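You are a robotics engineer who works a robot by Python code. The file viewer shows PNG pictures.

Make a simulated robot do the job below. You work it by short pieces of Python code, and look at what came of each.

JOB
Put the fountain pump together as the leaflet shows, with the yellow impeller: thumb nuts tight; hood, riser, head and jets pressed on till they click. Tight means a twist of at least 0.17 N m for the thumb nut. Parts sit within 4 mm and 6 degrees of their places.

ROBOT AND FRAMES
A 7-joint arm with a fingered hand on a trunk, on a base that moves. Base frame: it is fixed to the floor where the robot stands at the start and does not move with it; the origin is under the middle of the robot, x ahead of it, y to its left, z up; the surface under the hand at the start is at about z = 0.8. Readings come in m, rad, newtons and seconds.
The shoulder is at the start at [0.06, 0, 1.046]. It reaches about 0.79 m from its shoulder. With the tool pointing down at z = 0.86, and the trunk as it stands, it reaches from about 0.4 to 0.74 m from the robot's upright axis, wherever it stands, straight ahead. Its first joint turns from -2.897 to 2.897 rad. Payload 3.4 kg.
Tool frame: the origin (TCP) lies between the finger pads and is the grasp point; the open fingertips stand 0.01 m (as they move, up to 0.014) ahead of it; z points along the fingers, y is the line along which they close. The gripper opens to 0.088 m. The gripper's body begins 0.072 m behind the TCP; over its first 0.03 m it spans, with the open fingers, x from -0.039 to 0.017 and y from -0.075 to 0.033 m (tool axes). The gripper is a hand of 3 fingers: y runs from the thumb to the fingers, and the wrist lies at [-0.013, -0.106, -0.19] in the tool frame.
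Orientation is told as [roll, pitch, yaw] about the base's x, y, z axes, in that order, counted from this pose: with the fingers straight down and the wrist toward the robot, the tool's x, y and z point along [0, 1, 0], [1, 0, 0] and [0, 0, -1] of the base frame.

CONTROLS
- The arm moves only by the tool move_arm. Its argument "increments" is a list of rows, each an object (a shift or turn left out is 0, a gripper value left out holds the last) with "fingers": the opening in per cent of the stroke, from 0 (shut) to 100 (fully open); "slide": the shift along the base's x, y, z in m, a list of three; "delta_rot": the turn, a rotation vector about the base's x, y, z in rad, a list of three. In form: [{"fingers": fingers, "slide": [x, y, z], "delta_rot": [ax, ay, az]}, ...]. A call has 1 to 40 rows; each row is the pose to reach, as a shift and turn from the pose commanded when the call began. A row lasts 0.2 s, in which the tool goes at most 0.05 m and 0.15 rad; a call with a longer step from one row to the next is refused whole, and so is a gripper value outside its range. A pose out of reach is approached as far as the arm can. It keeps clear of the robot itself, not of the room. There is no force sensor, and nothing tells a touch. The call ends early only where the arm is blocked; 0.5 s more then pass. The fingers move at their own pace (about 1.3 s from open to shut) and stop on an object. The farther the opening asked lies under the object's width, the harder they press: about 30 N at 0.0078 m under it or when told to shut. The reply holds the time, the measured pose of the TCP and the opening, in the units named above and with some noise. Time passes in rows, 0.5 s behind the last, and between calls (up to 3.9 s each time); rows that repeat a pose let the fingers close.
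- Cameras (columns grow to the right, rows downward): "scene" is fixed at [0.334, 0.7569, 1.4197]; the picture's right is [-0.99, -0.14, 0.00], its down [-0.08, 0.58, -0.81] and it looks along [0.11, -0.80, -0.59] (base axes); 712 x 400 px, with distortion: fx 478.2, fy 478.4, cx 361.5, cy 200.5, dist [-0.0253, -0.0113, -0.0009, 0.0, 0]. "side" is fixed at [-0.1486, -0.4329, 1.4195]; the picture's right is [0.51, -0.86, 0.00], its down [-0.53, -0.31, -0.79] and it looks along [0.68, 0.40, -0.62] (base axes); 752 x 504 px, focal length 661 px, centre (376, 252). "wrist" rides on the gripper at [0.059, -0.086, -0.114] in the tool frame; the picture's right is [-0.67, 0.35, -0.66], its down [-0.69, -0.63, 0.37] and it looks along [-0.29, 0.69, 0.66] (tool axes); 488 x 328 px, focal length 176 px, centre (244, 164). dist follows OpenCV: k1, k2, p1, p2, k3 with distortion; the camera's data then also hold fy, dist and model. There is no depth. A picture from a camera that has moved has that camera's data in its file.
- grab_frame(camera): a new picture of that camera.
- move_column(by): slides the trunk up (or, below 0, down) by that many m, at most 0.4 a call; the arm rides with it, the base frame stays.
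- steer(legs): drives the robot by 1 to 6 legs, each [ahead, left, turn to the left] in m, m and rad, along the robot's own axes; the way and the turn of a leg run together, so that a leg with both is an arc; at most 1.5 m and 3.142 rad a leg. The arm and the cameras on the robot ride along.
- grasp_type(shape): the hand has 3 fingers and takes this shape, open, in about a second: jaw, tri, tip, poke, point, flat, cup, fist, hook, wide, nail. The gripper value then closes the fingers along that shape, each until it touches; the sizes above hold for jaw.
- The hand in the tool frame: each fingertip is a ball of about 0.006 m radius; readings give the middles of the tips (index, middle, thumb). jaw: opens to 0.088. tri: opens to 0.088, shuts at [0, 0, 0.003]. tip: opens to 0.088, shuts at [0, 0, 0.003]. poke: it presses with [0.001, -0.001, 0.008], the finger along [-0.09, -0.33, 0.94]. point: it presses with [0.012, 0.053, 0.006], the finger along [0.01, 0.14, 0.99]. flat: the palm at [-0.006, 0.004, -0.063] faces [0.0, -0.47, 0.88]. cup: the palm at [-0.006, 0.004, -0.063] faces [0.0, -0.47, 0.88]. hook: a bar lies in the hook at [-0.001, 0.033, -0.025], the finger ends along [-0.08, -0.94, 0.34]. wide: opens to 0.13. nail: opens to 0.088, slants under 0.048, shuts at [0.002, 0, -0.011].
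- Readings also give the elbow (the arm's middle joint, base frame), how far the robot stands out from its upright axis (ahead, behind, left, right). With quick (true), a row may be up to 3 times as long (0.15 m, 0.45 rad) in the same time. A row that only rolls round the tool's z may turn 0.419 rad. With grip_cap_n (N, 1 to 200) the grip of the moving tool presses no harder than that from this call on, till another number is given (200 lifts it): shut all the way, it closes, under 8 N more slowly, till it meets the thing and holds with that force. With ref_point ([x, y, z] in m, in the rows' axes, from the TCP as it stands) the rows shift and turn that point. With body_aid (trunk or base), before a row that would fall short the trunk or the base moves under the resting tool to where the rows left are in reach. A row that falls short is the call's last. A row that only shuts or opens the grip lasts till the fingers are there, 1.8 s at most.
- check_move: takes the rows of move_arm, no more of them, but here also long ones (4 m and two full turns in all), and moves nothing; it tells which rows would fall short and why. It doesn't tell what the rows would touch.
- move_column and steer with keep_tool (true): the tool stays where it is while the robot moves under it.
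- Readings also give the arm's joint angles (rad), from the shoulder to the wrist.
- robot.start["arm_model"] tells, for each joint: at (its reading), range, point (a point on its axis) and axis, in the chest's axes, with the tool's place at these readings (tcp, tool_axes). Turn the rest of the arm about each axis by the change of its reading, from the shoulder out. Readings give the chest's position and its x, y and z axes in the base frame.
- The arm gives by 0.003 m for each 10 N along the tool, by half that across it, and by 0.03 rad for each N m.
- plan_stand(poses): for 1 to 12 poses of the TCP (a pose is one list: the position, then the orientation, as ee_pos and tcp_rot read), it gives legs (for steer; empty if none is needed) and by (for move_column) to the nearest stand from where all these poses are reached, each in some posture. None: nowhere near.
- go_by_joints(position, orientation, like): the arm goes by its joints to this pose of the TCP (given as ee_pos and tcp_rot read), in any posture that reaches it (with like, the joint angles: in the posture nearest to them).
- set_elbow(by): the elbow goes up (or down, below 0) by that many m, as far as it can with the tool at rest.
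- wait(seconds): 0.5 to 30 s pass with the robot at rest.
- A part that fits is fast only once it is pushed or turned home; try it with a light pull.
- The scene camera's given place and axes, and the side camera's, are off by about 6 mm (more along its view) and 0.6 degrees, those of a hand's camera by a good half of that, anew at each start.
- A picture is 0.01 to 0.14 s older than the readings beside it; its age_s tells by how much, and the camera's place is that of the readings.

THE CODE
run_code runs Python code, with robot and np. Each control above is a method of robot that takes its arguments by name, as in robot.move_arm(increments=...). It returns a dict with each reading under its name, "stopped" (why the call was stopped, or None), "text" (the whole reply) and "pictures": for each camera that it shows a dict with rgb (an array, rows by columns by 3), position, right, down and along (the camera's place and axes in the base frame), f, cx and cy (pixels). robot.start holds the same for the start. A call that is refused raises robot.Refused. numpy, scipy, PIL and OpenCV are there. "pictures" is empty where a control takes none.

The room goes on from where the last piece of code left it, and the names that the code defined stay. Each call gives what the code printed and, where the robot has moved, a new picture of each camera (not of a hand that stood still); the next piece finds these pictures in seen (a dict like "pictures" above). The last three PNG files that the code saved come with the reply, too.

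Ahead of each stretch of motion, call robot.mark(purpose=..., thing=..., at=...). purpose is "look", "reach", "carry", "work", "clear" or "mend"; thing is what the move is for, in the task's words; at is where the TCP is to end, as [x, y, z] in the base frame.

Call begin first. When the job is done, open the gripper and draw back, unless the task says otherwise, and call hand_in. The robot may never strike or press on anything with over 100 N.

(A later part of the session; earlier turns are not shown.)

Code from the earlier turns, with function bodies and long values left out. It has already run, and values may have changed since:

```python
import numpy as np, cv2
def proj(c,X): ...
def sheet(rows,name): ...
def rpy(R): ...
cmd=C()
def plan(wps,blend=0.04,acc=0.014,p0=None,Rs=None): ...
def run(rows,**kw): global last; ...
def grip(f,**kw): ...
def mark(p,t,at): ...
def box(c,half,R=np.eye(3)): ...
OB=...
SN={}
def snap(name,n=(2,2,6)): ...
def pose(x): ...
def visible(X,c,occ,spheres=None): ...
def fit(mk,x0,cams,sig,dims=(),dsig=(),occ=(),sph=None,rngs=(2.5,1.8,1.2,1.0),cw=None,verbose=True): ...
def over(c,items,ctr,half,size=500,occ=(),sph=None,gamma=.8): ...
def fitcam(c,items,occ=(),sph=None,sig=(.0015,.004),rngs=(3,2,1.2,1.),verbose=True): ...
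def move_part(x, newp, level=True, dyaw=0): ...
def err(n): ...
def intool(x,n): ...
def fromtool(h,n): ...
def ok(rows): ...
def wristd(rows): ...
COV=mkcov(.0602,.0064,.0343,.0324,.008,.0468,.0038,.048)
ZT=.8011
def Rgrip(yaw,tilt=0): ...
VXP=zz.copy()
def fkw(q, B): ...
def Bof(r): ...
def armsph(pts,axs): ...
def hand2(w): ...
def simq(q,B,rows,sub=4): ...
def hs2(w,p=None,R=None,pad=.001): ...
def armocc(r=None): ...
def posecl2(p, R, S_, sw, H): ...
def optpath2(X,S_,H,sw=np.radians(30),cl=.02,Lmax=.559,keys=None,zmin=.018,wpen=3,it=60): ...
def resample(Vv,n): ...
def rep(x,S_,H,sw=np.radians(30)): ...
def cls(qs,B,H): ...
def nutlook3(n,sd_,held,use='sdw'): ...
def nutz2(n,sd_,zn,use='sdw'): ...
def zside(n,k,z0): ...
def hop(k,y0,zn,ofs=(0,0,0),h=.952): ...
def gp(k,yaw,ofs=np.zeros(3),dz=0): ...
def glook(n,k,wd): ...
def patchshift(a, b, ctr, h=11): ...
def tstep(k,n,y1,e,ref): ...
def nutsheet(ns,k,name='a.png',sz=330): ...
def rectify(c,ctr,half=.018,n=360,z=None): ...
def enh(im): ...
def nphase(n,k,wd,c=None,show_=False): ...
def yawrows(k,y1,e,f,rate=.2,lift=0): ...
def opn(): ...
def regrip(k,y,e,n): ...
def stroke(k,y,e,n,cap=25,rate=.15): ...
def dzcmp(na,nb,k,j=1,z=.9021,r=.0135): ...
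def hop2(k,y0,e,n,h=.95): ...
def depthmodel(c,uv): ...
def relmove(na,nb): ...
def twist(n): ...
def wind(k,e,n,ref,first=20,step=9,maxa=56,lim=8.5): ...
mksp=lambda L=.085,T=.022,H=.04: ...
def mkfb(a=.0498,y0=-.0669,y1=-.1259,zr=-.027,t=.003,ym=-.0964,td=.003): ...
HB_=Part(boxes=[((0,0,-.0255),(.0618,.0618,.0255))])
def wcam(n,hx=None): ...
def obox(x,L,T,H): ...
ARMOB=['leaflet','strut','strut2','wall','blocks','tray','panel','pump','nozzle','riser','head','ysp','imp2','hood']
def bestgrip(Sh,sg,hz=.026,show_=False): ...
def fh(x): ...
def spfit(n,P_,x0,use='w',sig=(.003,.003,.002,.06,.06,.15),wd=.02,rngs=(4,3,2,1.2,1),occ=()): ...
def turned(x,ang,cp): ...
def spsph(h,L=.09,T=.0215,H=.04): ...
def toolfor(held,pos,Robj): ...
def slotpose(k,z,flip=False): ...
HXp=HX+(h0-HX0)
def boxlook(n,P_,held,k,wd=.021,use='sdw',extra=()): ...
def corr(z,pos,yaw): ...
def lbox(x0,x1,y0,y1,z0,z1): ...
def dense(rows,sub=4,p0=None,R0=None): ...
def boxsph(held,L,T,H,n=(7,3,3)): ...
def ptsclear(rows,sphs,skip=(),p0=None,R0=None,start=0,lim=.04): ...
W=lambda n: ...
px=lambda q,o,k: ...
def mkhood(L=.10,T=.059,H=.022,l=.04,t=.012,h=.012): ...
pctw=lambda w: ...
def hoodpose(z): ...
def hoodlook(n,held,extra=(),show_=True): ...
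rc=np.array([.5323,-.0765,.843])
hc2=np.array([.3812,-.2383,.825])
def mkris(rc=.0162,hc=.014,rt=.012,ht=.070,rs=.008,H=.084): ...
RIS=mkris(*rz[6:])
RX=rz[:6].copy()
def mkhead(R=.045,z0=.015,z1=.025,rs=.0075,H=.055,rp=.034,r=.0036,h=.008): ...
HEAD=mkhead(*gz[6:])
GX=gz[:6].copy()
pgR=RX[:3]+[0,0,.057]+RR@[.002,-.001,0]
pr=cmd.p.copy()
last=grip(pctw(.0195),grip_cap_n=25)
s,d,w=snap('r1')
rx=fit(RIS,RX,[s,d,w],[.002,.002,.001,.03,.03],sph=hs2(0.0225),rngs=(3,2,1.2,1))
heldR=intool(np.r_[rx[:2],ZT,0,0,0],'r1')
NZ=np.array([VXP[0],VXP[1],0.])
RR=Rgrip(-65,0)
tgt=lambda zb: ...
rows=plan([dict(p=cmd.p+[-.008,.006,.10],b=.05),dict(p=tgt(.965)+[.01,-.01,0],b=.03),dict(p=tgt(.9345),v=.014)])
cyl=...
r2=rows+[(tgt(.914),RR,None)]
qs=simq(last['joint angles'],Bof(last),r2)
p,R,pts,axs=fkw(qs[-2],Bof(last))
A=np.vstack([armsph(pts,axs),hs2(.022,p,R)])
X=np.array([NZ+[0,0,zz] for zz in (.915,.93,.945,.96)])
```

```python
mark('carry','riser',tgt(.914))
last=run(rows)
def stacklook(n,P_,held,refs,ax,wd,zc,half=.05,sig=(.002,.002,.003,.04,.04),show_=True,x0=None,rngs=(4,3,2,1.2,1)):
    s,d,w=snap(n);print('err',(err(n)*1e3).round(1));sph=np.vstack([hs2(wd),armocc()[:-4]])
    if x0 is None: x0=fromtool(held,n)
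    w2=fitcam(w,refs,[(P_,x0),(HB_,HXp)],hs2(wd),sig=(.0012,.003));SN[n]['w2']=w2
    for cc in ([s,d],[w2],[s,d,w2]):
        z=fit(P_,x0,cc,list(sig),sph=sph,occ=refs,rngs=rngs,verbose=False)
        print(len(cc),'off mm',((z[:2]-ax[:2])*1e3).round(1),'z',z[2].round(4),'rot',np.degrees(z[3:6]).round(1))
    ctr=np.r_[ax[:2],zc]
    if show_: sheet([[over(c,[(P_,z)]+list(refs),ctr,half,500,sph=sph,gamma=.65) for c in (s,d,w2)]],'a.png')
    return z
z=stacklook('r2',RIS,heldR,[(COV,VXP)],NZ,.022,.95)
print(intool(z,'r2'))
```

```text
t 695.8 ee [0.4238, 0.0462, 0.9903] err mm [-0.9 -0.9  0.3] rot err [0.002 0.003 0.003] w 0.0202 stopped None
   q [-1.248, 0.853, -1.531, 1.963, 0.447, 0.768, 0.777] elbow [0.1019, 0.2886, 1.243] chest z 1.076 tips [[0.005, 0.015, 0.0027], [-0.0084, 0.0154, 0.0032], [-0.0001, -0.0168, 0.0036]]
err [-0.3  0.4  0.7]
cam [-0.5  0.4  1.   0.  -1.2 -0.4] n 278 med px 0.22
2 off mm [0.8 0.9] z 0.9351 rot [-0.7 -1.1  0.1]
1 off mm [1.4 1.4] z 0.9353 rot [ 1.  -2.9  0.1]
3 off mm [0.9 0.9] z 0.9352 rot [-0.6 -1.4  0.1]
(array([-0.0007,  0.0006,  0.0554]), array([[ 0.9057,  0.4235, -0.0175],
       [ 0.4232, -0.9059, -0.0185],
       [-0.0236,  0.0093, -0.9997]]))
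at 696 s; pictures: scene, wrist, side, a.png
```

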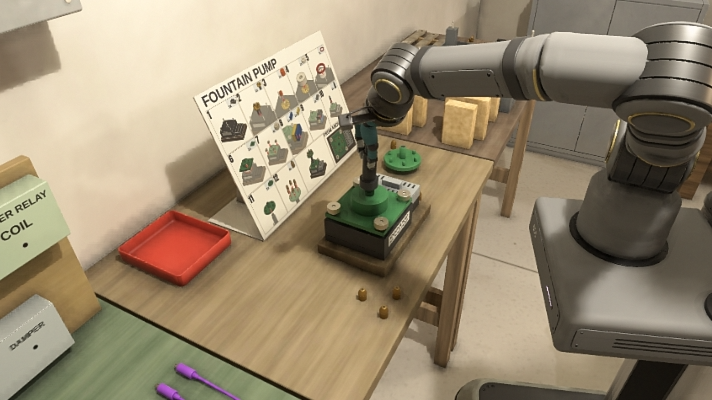

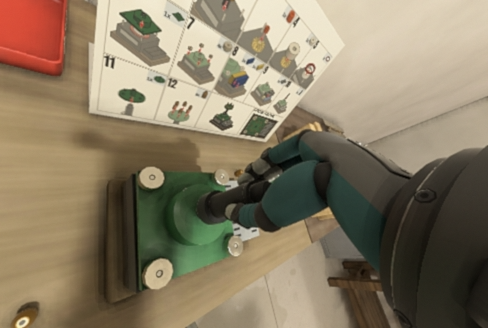

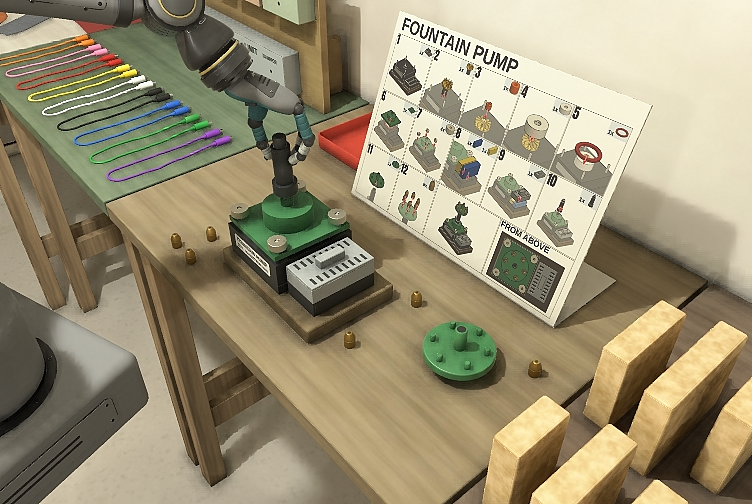

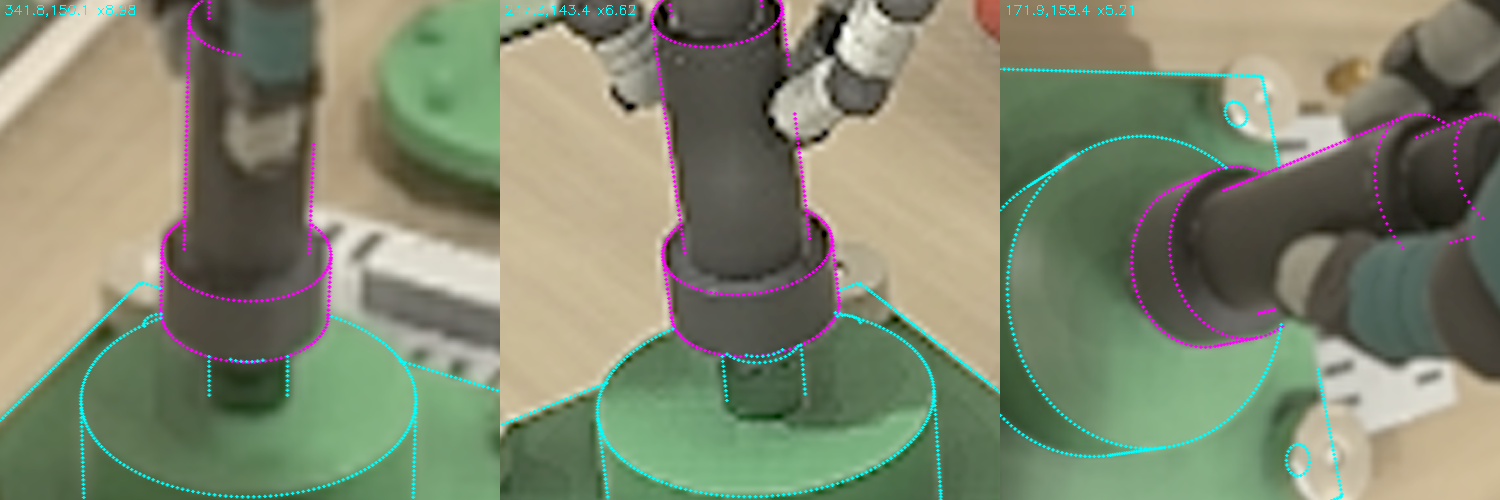

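```python
NZ=np.array([.4230,.0456,0])
hR=intool(z,'r2')
p1,R1=move_part(z,NZ+[0,0,.932]); print(p1-cmd.p,rpy(R1))
rows=[(p1,R1,None)]+plan([dict(p=p1+[0,0,-.009],v=.003)],p0=p1,Rs=R1)
last=run(rows)
z=stacklook('r3',RIS,hR,[(COV,VXP)],NZ,.022,.95)
print(intool(z,'r3'))
```

```text
[ 0.0002 -0.0015 -0.0032] [-0.0175  0.0192 -1.1346]
t 697.1 ee [0.4254, 0.0458, 0.9782] err mm [0.4 0.2 0.5] rot err [0.001 0.002 0.002] w 0.0184 stopped None
   q [-1.203, 0.859, -1.484, 1.948, 0.456, 0.768, 0.77] elbow [0.1111, 0.2848, 1.2466] chest z 1.076 tips [[0.0048, 0.015, 0.0036], [-0.0084, 0.0154, 0.0032], [-0.0001, -0.0168, 0.0036]]
err [0.1 0.8 0.1]
cam [ 0.  -1.1 -0.  -1.8 -0.5  0.2] n 277 med px 0.23
2 off mm [-0.5  0.1] z 0.9235 rot [ 0.5  1.6 -0.1]
1 off mm [-0.5 -0.3] z 0.9229 rot [ 0.3  1.5 -0.1]
3 off mm [-0.4  0.1] z 0.9235 rot [ 0.3  1.5 -0.1]
(array([-0.0015,  0.0007,  0.0544]), array([[ 0.9059,  0.4234,  0.0019],
       [ 0.4234, -0.9059, -0.0032],
       [ 0.0004,  0.0037, -1.    ]]))
at 697 s; pictures: scene, wrist, side, a.png
```

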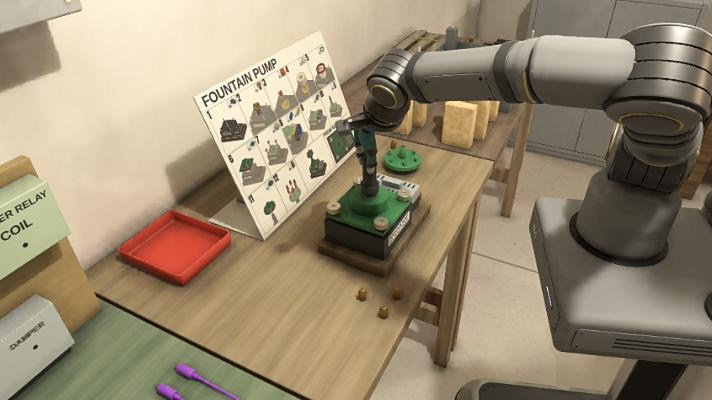

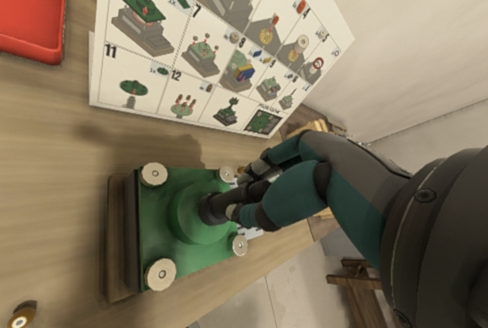

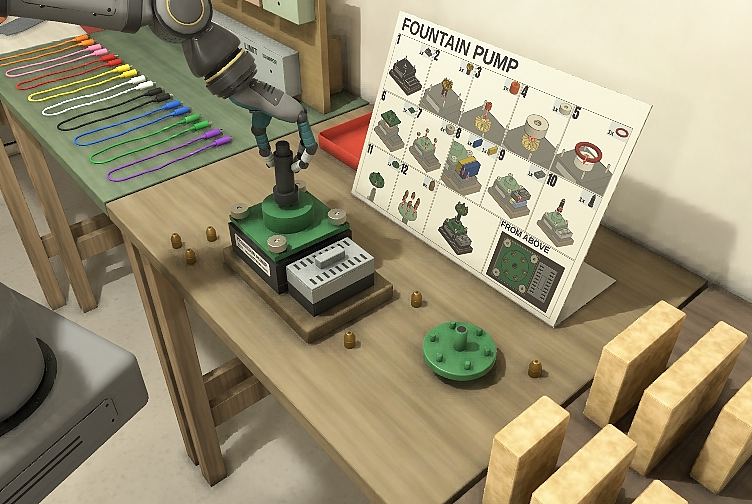

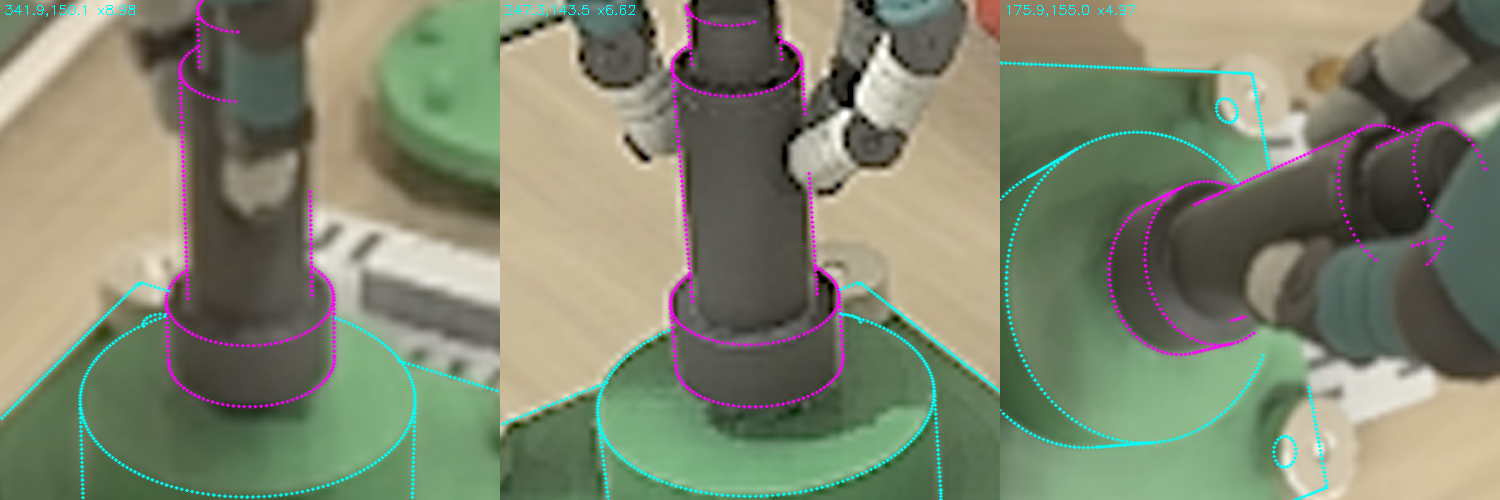

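```python
hR=intool(z,'r3')
p1,R1=move_part(z,NZ+[0,0,.920]); print(p1-cmd.p,rpy(R1))
mark('work','riser',p1+[0,0,-.006])
rows=[(p1,R1,None),(p1+[0,0,-.003],R1,pctw(.0158))]+[(p1+[0,0,-dz],R1,None) for dz in (.0055,.008,.010,.012,.0135)]
last=run(rows)
z=stacklook('r4',RIS,hR,[(COV,VXP)],NZ,.022,.95,x0=np.r_[NZ[:2],.915,0,0,0])
print(intool(z,'r4'))
```

```text
[-0.001   0.0002 -0.0035] [ 0.0045  0.0025 -1.1344]
t 698.7 ee [0.4261, 0.0457, 0.9668] err mm [ 2.1 -0.1  6. ] rot err [-0.002 -0.007  0.003] w 0.0187 stopped None
   q [-1.218, 0.869, -1.47, 1.993, 0.476, 0.698, 0.785] elbow [0.109, 0.2865, 1.2401] chest z 1.0757 tips [[0.0044, 0.0135, 0.0029], [-0.0096, 0.0149, 0.0012], [0.0001, -0.015, 0.0025]]
err [0.6 1.1 5.9]
cam [-0.  -1.1  0.4 -1.9 -1.2  0.1] n 285 med px 0.23
2 off mm [-0.1 -0.1] z 0.9153 rot [-0.1  0.2 -0. ]
1 off mm [0.6 0.5] z 0.9162 rot [ 0.7 -0.9 -0. ]
3 off mm [ 0.4 -0. ] z 0.9154 rot [ 0.4 -0.7  0. ]
(array([-0.0021,  0.0008,  0.0512]), array([[ 0.9054,  0.4245, -0.0048],
       [ 0.4245, -0.9054,  0.0005],
       [-0.0041, -0.0025, -1.    ]]))
at 699 s; pictures: scene, wrist, side, a.png
```

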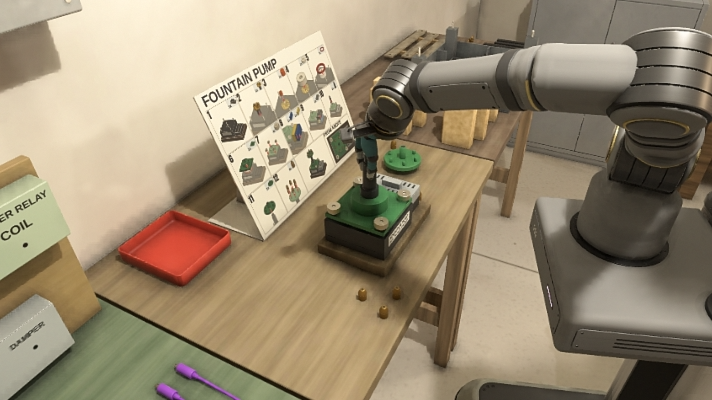

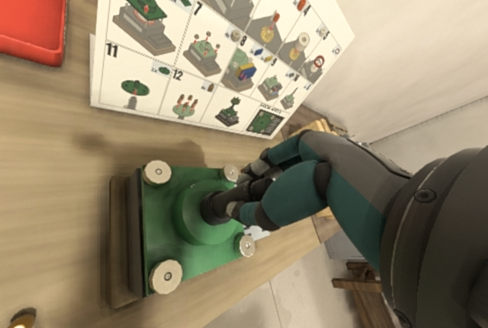

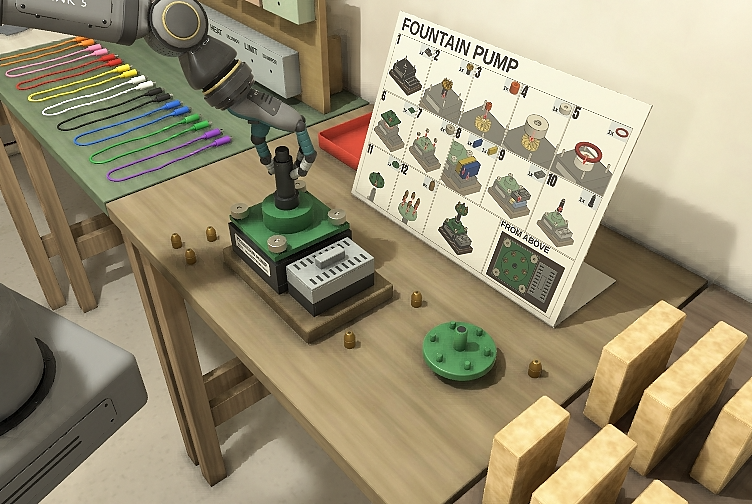

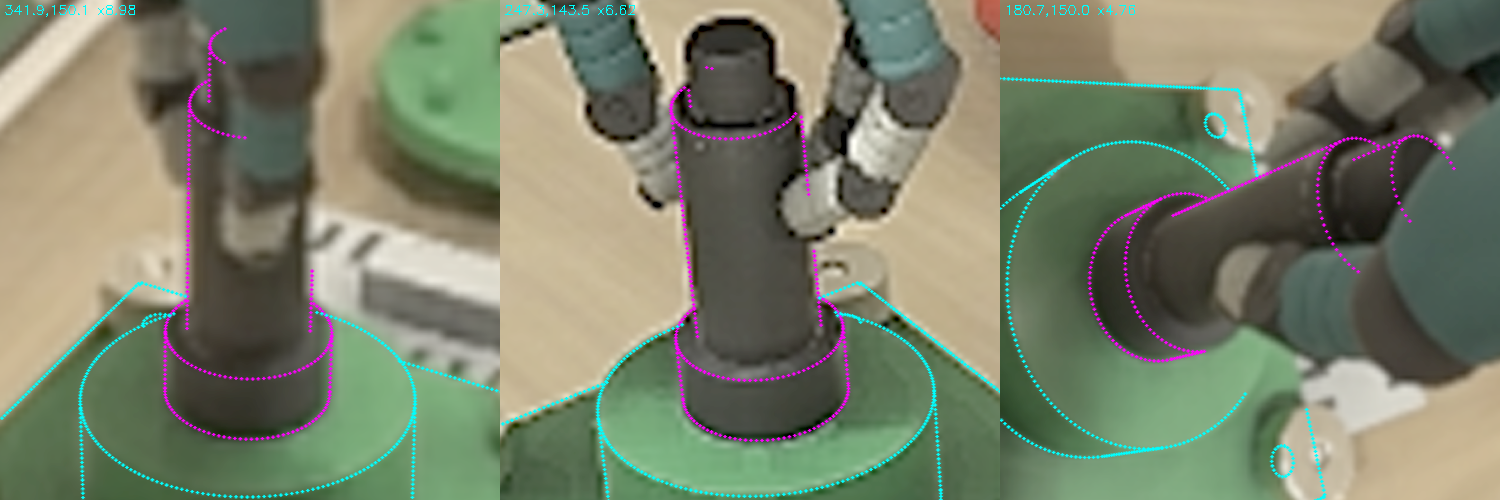

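```python
z4=z.copy()
pp=cmd.p.copy(); pp[2]=0.9672
last=run([(pp+[0,0,dz],cmd.R,None) for dz in (-.003,.0005,.003,.0045)])
z=stacklook('r5',RIS,hR,[(COV,VXP)],NZ,.022,.95,x0=z4)
print(intool(z,'r5')[0])
```

```text
t 700.1 ee [0.4253, 0.0448, 0.9709] err mm [ 1.3 -1.  -0.8] rot err [-0.001  0.002  0.002] w 0.0174 stopped None
   q [-1.225, 0.862, -1.48, 1.99, 0.468, 0.712, 0.782] elbow [0.1074, 0.2826, 1.2449] chest z 1.0763 tips [[0.0048, 0.0134, 0.0022], [-0.0087, 0.0159, 0.0027], [0.0, -0.0158, 0.0015]]
err [ 0.7 -0.3 -0.9]
cam [-1.4  0.1  0.3 -0.8  0.4  0.5] n 290 med px 0.25
2 off mm [ 0.  -0.2] z 0.9154 rot [-0.1  0.1  0. ]
1 off mm [0.6 0.2] z 0.916 rot [ 0.6 -0.8  0. ]
3 off mm [ 0.4 -0. ] z 0.9156 rot [ 0.3 -0.7  0. ]
[-0.0014 -0.0003  0.0551]
at 700 s; pictures: scene, wrist, side, a.png
```

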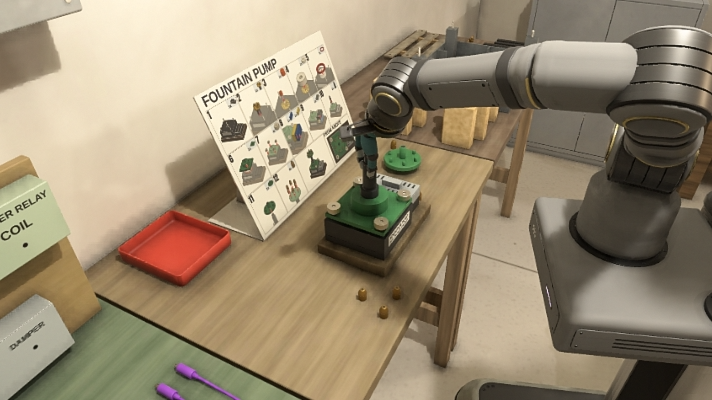

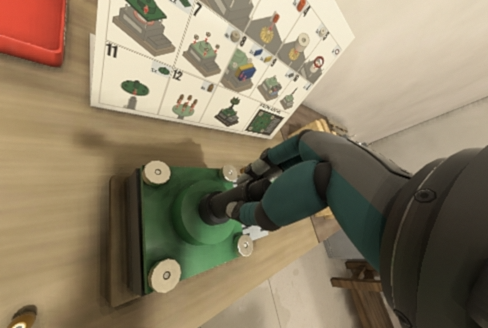

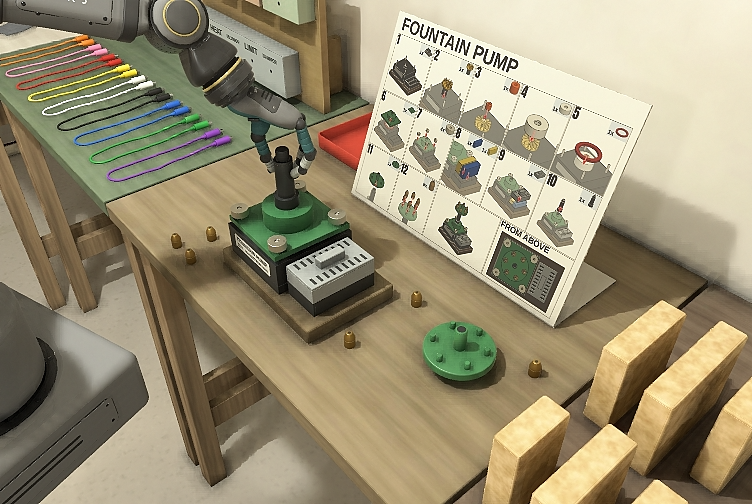

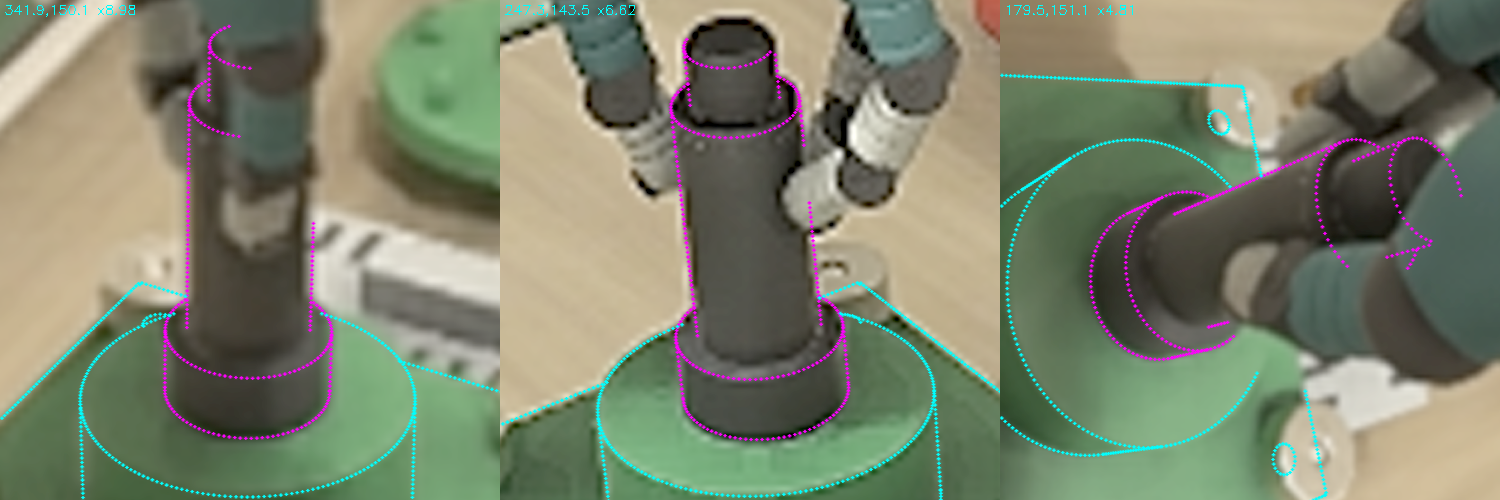

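```python
last=run([(cmd.p+[0,0,dz],cmd.R,None) for dz in (.002,.004)])
z=stacklook('r6',RIS,hR,[(COV,VXP)],NZ,.022,.95,x0=z4+[0,0,.001,0,0,0])
print(intool(z,'r6')[0])
```

```text
t 701.2 ee [0.4247, 0.0458, 0.9737] err mm [ 0.7 -0.  -2. ] rot err [-0.001  0.002  0.002] w 0.017 stopped None
   q [-1.229, 0.859, -1.489, 1.988, 0.464, 0.721, 0.78] elbow [0.1062, 0.2834, 1.2441] chest z 1.0764 tips [[0.0047, 0.0142, 0.0046], [-0.0087, 0.0159, 0.0027], [-0.0003, -0.0171, 0.0032]]
err [-0.3  0.7 -1.5]
cam [-1.2 -0.7  1.3 -2.1 -0.2  0.1] n 274 med px 0.22
2 off mm [-0.4 -0.4] z 0.9152 rot [-1.   1.2  0. ]
1 off mm [0.5 0.2] z 0.9162 rot [ 0.4 -0.9  0. ]
3 off mm [ 0.4 -0.1] z 0.9156 rot [ 0.2 -0.7  0. ]
[-0.0009  0.0011  0.0586]
at 701 s; pictures: scene, wrist, side, a.png
```

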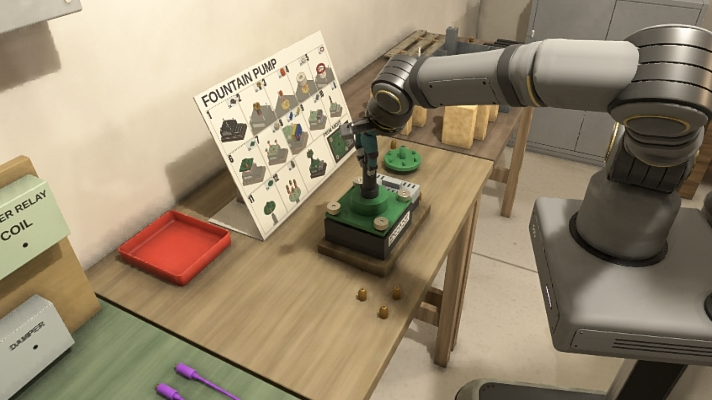

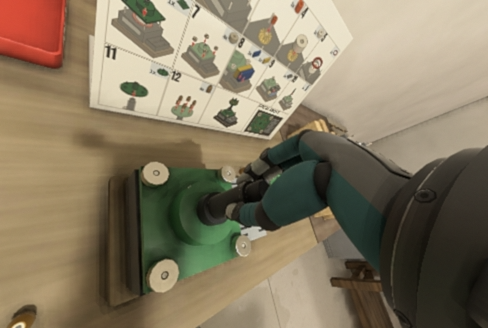

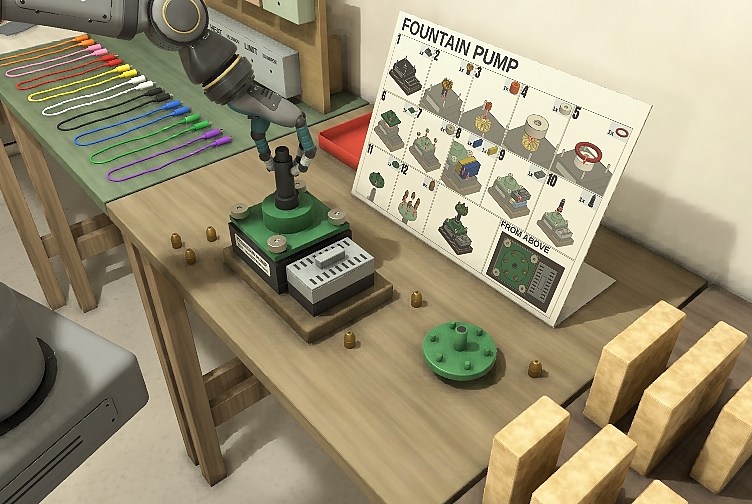

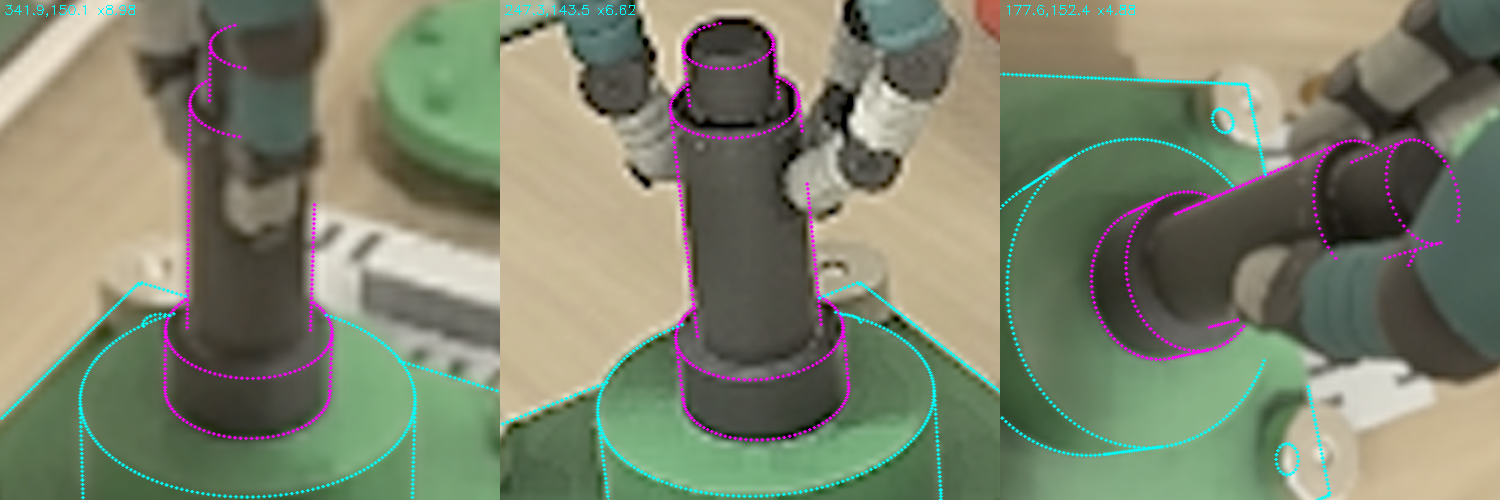

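```python
RF=np.r_[NZ[:2],.9150,0,0,0]
OB['riser']=box(NZ+[0,0,.956],np.array([.0125,.0125,.041]),Rgrip(-65,0)); ARMOB.append('riser')
OB.pop('head'); ARMOB.remove('head')
RG=Rgrip(-65,0); pgG=GX[:3]+[0,0,.0245+.0155]+RG@[.002,-.0005,0]
pr=cmd.p+[0,0,-.0015]
rows=[(pr,cmd.R,pctw(.042))]+plan([dict(p=pr+[0,0,.052],b=.018,v=.03),dict(p=[.405,-.06,1.02],f=pctw(.034),b=.05),dict(p=pgG+[.003,.015,.085],b=.04),dict(p=pgG+[0,0,.027],R=RG,v=.02)],p0=pr)
print(len(rows),ok(rows),wristd(rows))
print(ptsclear(rows,hand2(.042),start=1))
r2=rows+plan([dict(p=pgG)],p0=rows[-1][0],Rs=RG)
qs=simq(last['joint angles'],Bof(last),r2); print(qs[::3].round(2)); print(cls(qs,Bof(last),hand2(.04)))
```

```text
15 True (np.float64(0.37), np.float64(0.409))
{'riser': (0.0063, 2, 24), 'nozzle': (0.0389, 1, 12)}
[[-1.24  0.86 -1.49  1.99  0.46  0.72  0.79]
 [-1.25  0.79 -1.62  1.94  0.4   0.81  0.72]
 [-0.86  0.63 -1.45  1.98  0.4   0.57  0.46]
 [-0.25  0.63 -1.02  1.88  0.53  0.36  0.17]
 [ 0.03  0.72 -0.78  1.82  0.62  0.24  0.04]
 [ 0.13  0.77 -0.68  1.8   0.65  0.16  0.  ]]
[0.005 0.005 0.01  0.019 0.028 0.05  0.05  0.05  0.05  0.05  0.05  0.05  0.05  0.05  0.05  0.05  0.05  0.05 ]
at 701 s; pictures: scene, wrist, side
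```

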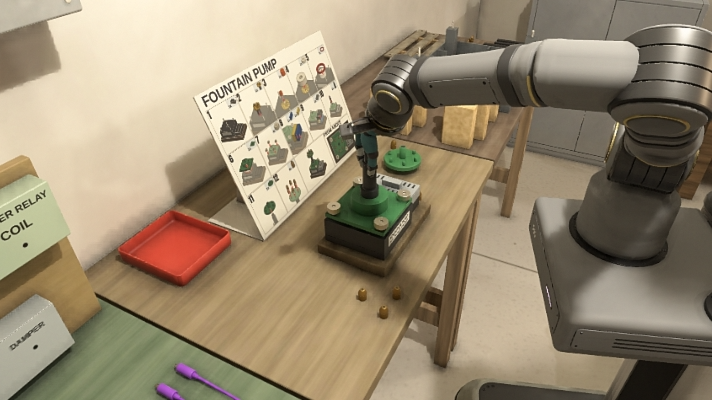

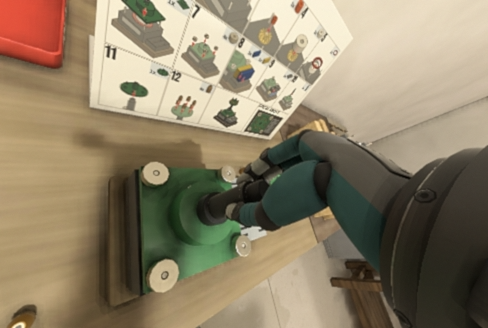

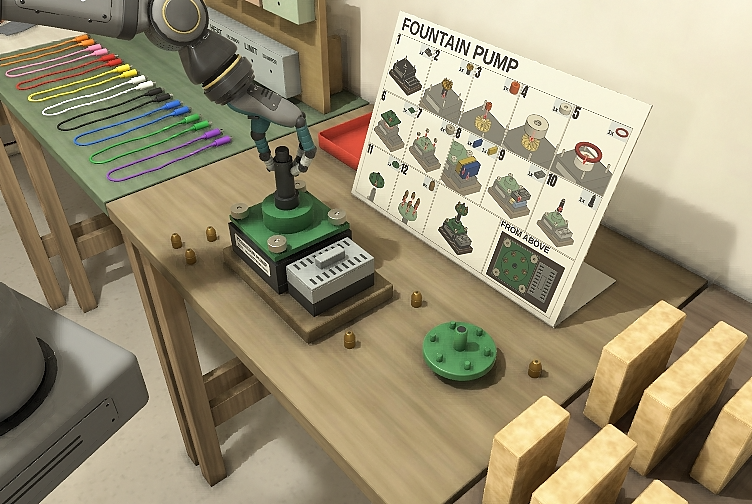

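```python
for yaw in (-80,-90):
    RG=Rgrip(yaw,0); pgG=GX[:3]+[0,0,.0245+.0155]+RG@[.002,-.0005,0]
    rows=[(pr,cmd.R,pctw(.042))]+plan([dict(p=pr+[0,0,.055],b=.018,v=.03),dict(p=[.405,-.06,1.02],f=pctw(.034),R=Rgrip((yaw-65)/2,0),b=.05),dict(p=pgG+[.003,.015,.085],R=RG,b=.04),dict(p=pgG+[0,0,.027],R=RG,v=.02)],p0=pr)
    r2=rows+plan([dict(p=pgG)],p0=rows[-1][0],Rs=RG)
    r3=plan([dict(p=pgG+[0,.02,.13]),dict(p=[.41,-.04,1.07]),dict(p=NZ+[0,0,1.07]),dict(p=NZ+[0,0,1.024])],p0=pgG,Rs=RG)
    qs=simq(last['joint angles'],Bof(last),r2); q3=simq(qs[-1],Bof(last),r3); print(yaw,qs[-1].round(2),q3[-1].round(2),wristd(r3))
    p,R,pts,axs=fkw(q3[-1],Bof(last)); A=np.vstack([armsph(pts,axs),hs2(.014,p,R)])
    X=np.array([NZ+[.045*np.cos(a),.045*np.sin(a),1.008] for a in np.arange(8)*np.pi/4]); print(visible(X,d,[],A)*1,visible(X,s,[],A)*1, proj(d,X).round()[:,1], proj(s,X).round()[:,1])
```

```text
-80 [-0.08  1.   -0.91  1.72  0.66  0.31  0.42] [-1.2   0.95 -1.6   1.81  0.42  1.05  0.99] (np.float64(0.405), np.float64(0.423))
[0 1 1 1 1 1 1 1] [1 1 1 1 1 1 0 1] [128. 126. 134. 147. 158. 160. 152. 138.] [148. 158. 163. 161. 152. 142. 137. 140.]
-90 [-0.16  1.12 -1.03  1.66  0.66  0.47  0.67] [-1.13  1.01 -1.59  1.72  0.44  1.19  1.13] (np.float64(0.42), np.float64(0.438))
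[0 1 1 1 1 1 1 1] [1 1 1 1 1 1 0 1] [128. 126. 134. 147. 158. 160. 152. 138.] [148. 158. 163. 161. 152. 142. 137. 140.]
at 701 s; pictures: none, as the robot has not moved
```

```python
yaw=-80
RG=Rgrip(yaw,0); pgG=GX[:3]+[0,0,.0245+.0155]+RG@[.002,-.0005,0]
rows=[(pr,cmd.R,pctw(.042))]+plan([dict(p=pr+[0,0,.055],b=.018,v=.03),dict(p=[.405,-.06,1.02],f=pctw(.034),R=Rgrip((yaw-65)/2,0),b=.05),dict(p=pgG+[.003,.015,.085],R=RG,b=.04),dict(p=pgG+[0,0,.027],R=RG,v=.02)],p0=pr)
assert ok(rows); print(ptsclear(rows,hand2(.042),start=1))
mark('reach','head',pgG)
last=run(rows)
s,d,w=snap('k0'); print(err('k0'))
gx=fit(HEAD,GX,[w],[.002,.002,.001,.003,.003,.01],sph=hs2(0.034),rngs=(4,3,2,1.2,1))
print(intool(gx,'k0')[0], intool(GX,'k0')[0])
rf=fit(RIS,RF,[s,d],[.002,.002,.002,.02,.02],sph=armocc(),occ=[(COV,VXP)],rngs=(3,2,1.2,1))
sheet([[over(c,[(RIS,rf),(COV,VXP)],NZ+[0,0,.955],.06,size=500,gamma=.6) for c in (s,d)]+[over(w,[(HEAD,gx)],hc2,.06,size=500,sph=hs2(.034))]],'a.png')
```

```text
{'riser': (0.0063, 1, 24), 'nozzle': (0.0389, 1, 12)}
t 704.7 ee [0.3834, -0.238, 0.8674] err mm [ 0.7  0.  -0.7] rot err [0.001 0.004 0.   ] w 0.0316 stopped None
   q [-0.115, 0.956, -0.967, 1.728, 0.632, 0.368, 0.422] elbow [0.2356, 0.1106, 1.2091] chest z 1.0765 tips [[0.0048, 0.0235, 0.0042], [-0.0098, 0.0233, 0.0033], [0.0002, -0.0242, 0.0031]]
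[0.0005 0.0007 0.    ]
fit [ 0.3816 -0.2382  0.8016] tilt [  0.1  -0.1 -20.2] dims [] sd mm [0.14 0.18 0.3 ] [0.2 0.2 0.3] n [228]
[-0.0016  0.0008  0.0665] [-0.0025  0.0013  0.067 ]
fit [0.423  0.0455 0.9153] tilt [ 0.1 -0.   0. ] dims [] sd mm [0.25 0.27 0.2 ] [0.4 0.3 0. ] n [116, 129]
at 705 s; pictures: scene, wrist, side, a.png
```

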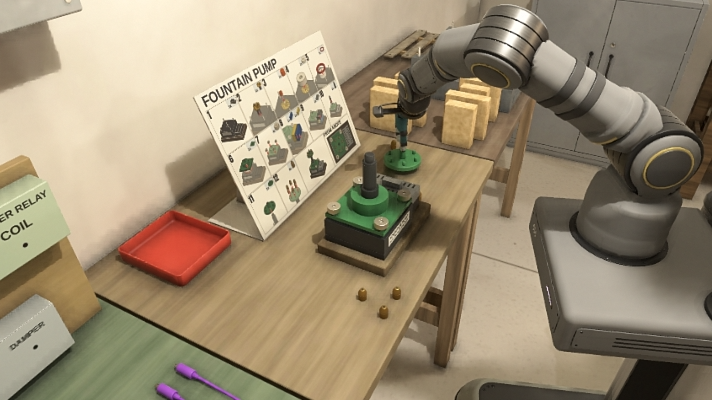

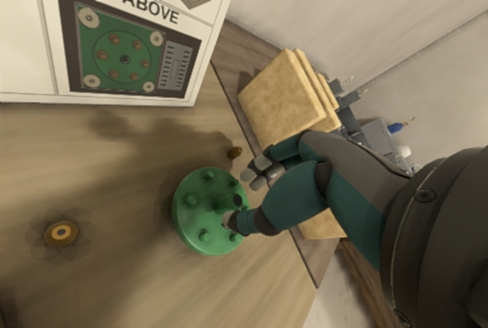

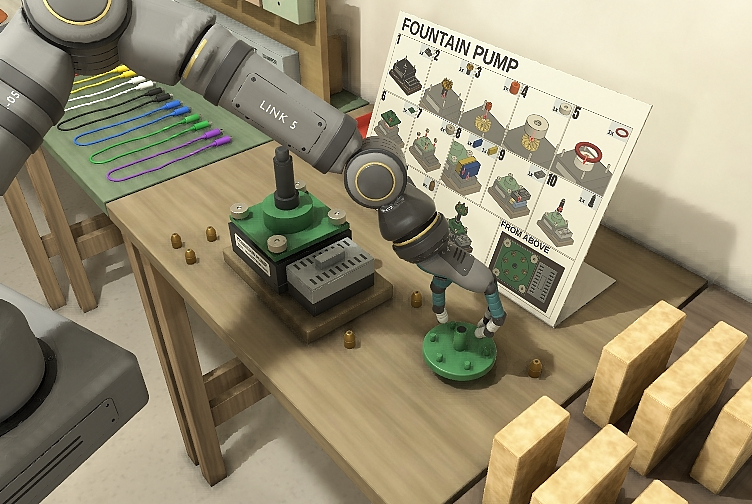

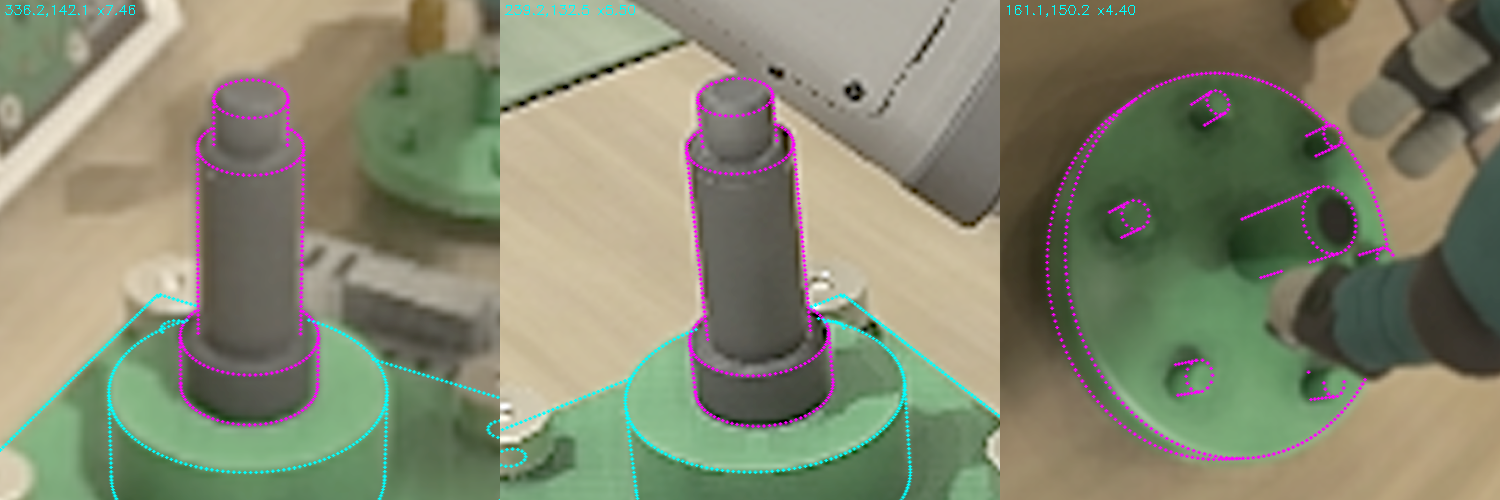

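```python
RF=rf.copy(); NZ=np.array([.4230,.0455,0])
last=run(plan([dict(p=cmd.p+[0,0,-.027],v=.013,f=pctw(.026))]))
last=grip(pctw(.0082),grip_cap_n=25)
s,d,w=snap('k1'); print(err('k1'))
gx=fit(HEAD,GX,[s,d,w],[.002,.002,.001,.03,.03,.06],sph=hs2(0.0125),rngs=(3,2,1.2,1))
print(intool(gx,'k1'))
sheet([[over(c,[(HEAD,gx)],hc2,.06,size=500,sph=hs2(.0125)) for c in (s,d,w)]],'a.png')
```

```text
t 705.7 ee [0.3826, -0.239, 0.8412] err mm [-0.1 -1.   0.1] rot err [0.002 0.002 0.003] w 0.0275 stopped None
   q [-0.08, 1.004, -0.911, 1.719, 0.654, 0.316, 0.424] elbow [0.2395, 0.1015, 1.1977] chest z 1.0765 tips [[0.0055, 0.0189, 0.0031], [-0.009, 0.0192, 0.0036], [0.0002, -0.0198, 0.0022]]
t 707.4 ee [0.3825, -0.2391, 0.8413] err mm [-0.2 -1.1  0.2] rot err [0.004 0.003 0.003] w 0.0102 stopped None
   q [-0.08, 1.002, -0.911, 1.719, 0.654, 0.316, 0.424] elbow [0.2395, 0.1015, 1.1977] chest z 1.0765 tips [[0.0065, 0.0076, 0.0033], [-0.0091, 0.0097, 0.0024], [0.0013, -0.0096, 0.0008]]
[ 0.0003  0.     -0.0003]
fit [ 0.3817 -0.2379  0.801 ] tilt [  1.9  -0.5 -19.8] dims [] sd mm [0.17 0.17 0.12] [0.3 0.3 0.3] n [132, 284, 189]
(array([-0.0011, -0.0002,  0.0398]), array([[ 0.8669,  0.4982, -0.0181],
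       [ 0.4985, -0.8665,  0.0273],
       [-0.0021, -0.0326, -0.9995]]))
at 707 s; pictures: scene, wrist, side, a.png
```

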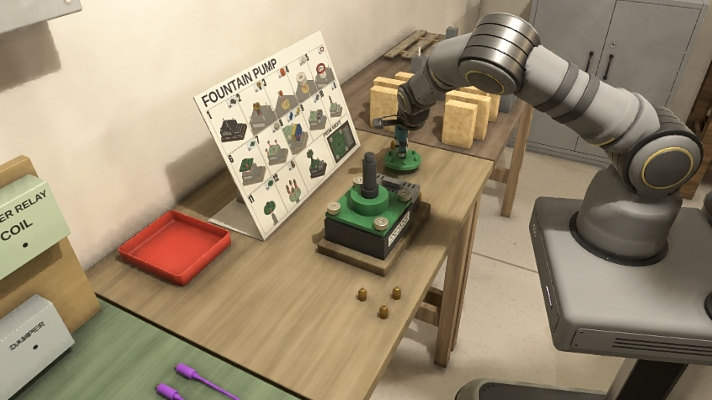

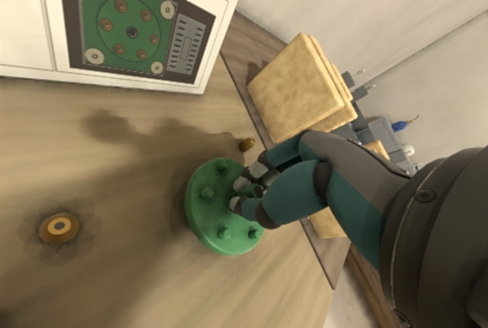

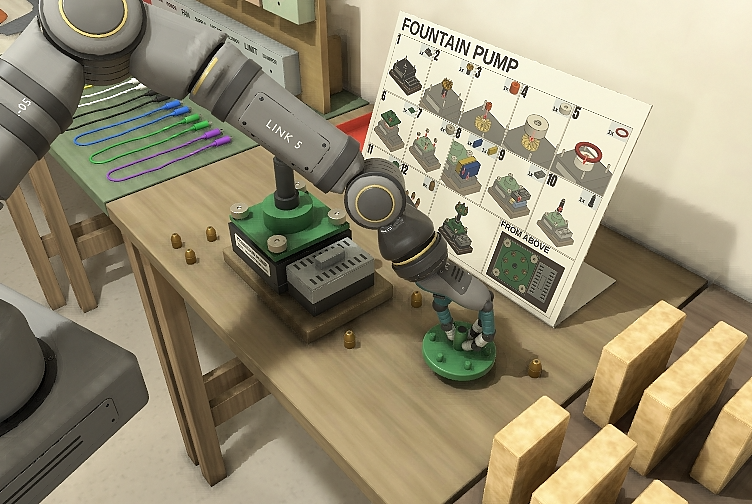

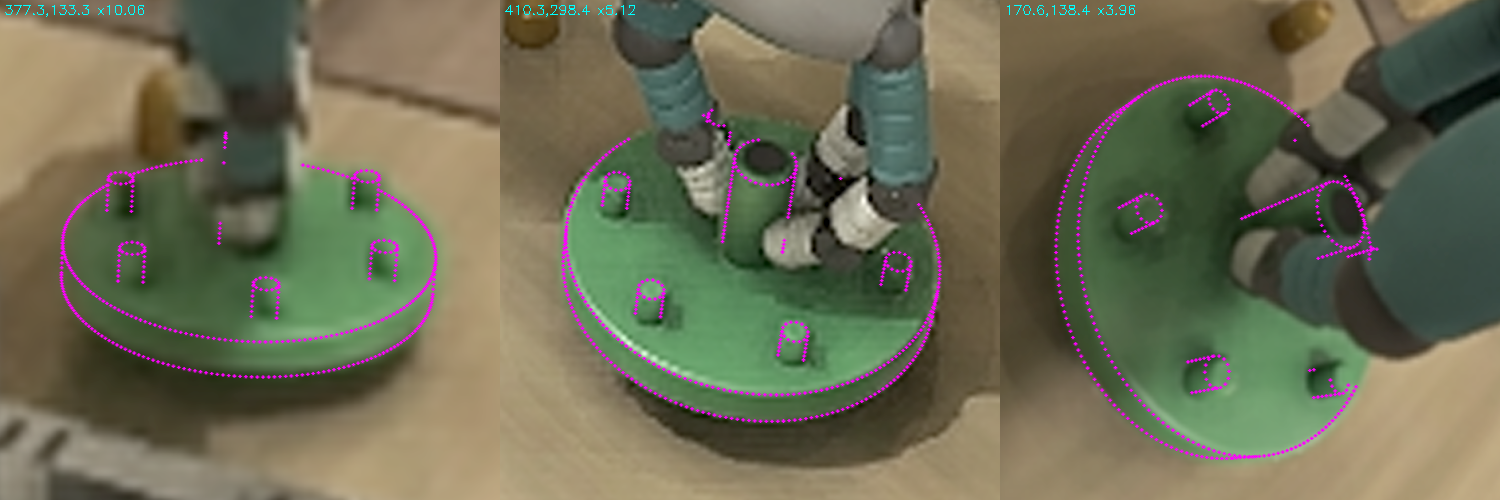

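```python
heldG=intool(gx,'k1')
Rw=pose(np.r_[0,0,0,0,0,HXp[5]])[1]
ptG,RtG=toolfor(heldG,NZ+[0,0,.9837],Rw); print(ptG,rpy(RtG))
rows=plan([dict(p=cmd.p+[.003,.012,.14],b=.07),dict(p=ptG+[-.012,-.085,.052],R=RtG,b=.05),dict(p=ptG+[0,0,.048],b=.02),dict(p=ptG+[0,0,.021],v=.012)])
gs=np.array([list(heldG[0]+heldG[1]@[r*np.cos(a),r*np.sin(a),h])+[0] for r,h in [(0,0),(.014,0),(.028,.015),(.045,.015),(.045,.025)] for a in np.arange(12)*np.pi/6])
print(len(rows),ok(rows),wristd(rows)); print(ptsclear(rows,gs,start=1)); print(ptsclear(rows,hand2(.0125)))
mark('carry','head',ptG)
last=run(rows)
z=stacklook('k2',HEAD,heldG,[(COV,VXP),(RIS,RF)],NZ,.0125,1.015,half=.06,sig=(.002,.002,.003,.04,.04,.06))
print(intool(z,'k2'))
```

```text
[0.4246 0.0467 1.0235] [-0.0181 -0.0273 -1.398 ]
15 True (np.float64(0.411), np.float64(0.428))
{'riser': (0.0077, 14, 0), 'table': (0.0174, 1, 21)}
{'table': (0.0337, 0, 0), 'riser': (0.0382, 14, 24)}
t 711.0 ee [0.4248, 0.0454, 1.046] err mm [ 0.2 -1.3  1.5] rot err [0.005 0.001 0.004] w 0.0061 stopped None
   q [-1.189, 0.951, -1.635, 1.745, 0.403, 1.11, 0.97] elbow [0.1168, 0.2946, 1.2292] chest z 1.0746 tips [[0.0046, 0.0101, 0.0034], [-0.0097, 0.0102, 0.0044], [0.0001, -0.0106, 0.0032]]
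err [ 0.4 -1.   1.3]
cam [-0.4  0.4  0.2  0.6 -1.  -1. ] n 322 med px 0.2
2 off mm [-1.3 -3.9] z 1.0033 rot [ -0.5   0.7 -20. ]
1 off mm [-2.3 -7.1] z 1.0011 rot [ -4.4   0.7 -21.6]
3 off mm [ 0.8 -5.1] z 1.0042 rot [ -1.9  -2.4 -18.1]
(array([-0.0014,  0.004 ,  0.0417]), array([[ 0.8798,  0.4724, -0.0529],
       [ 0.4722, -0.8813, -0.0176],
       [-0.0549, -0.0095, -0.9984]]))
at 711 s; pictures: scene, wrist, side, a.png
```

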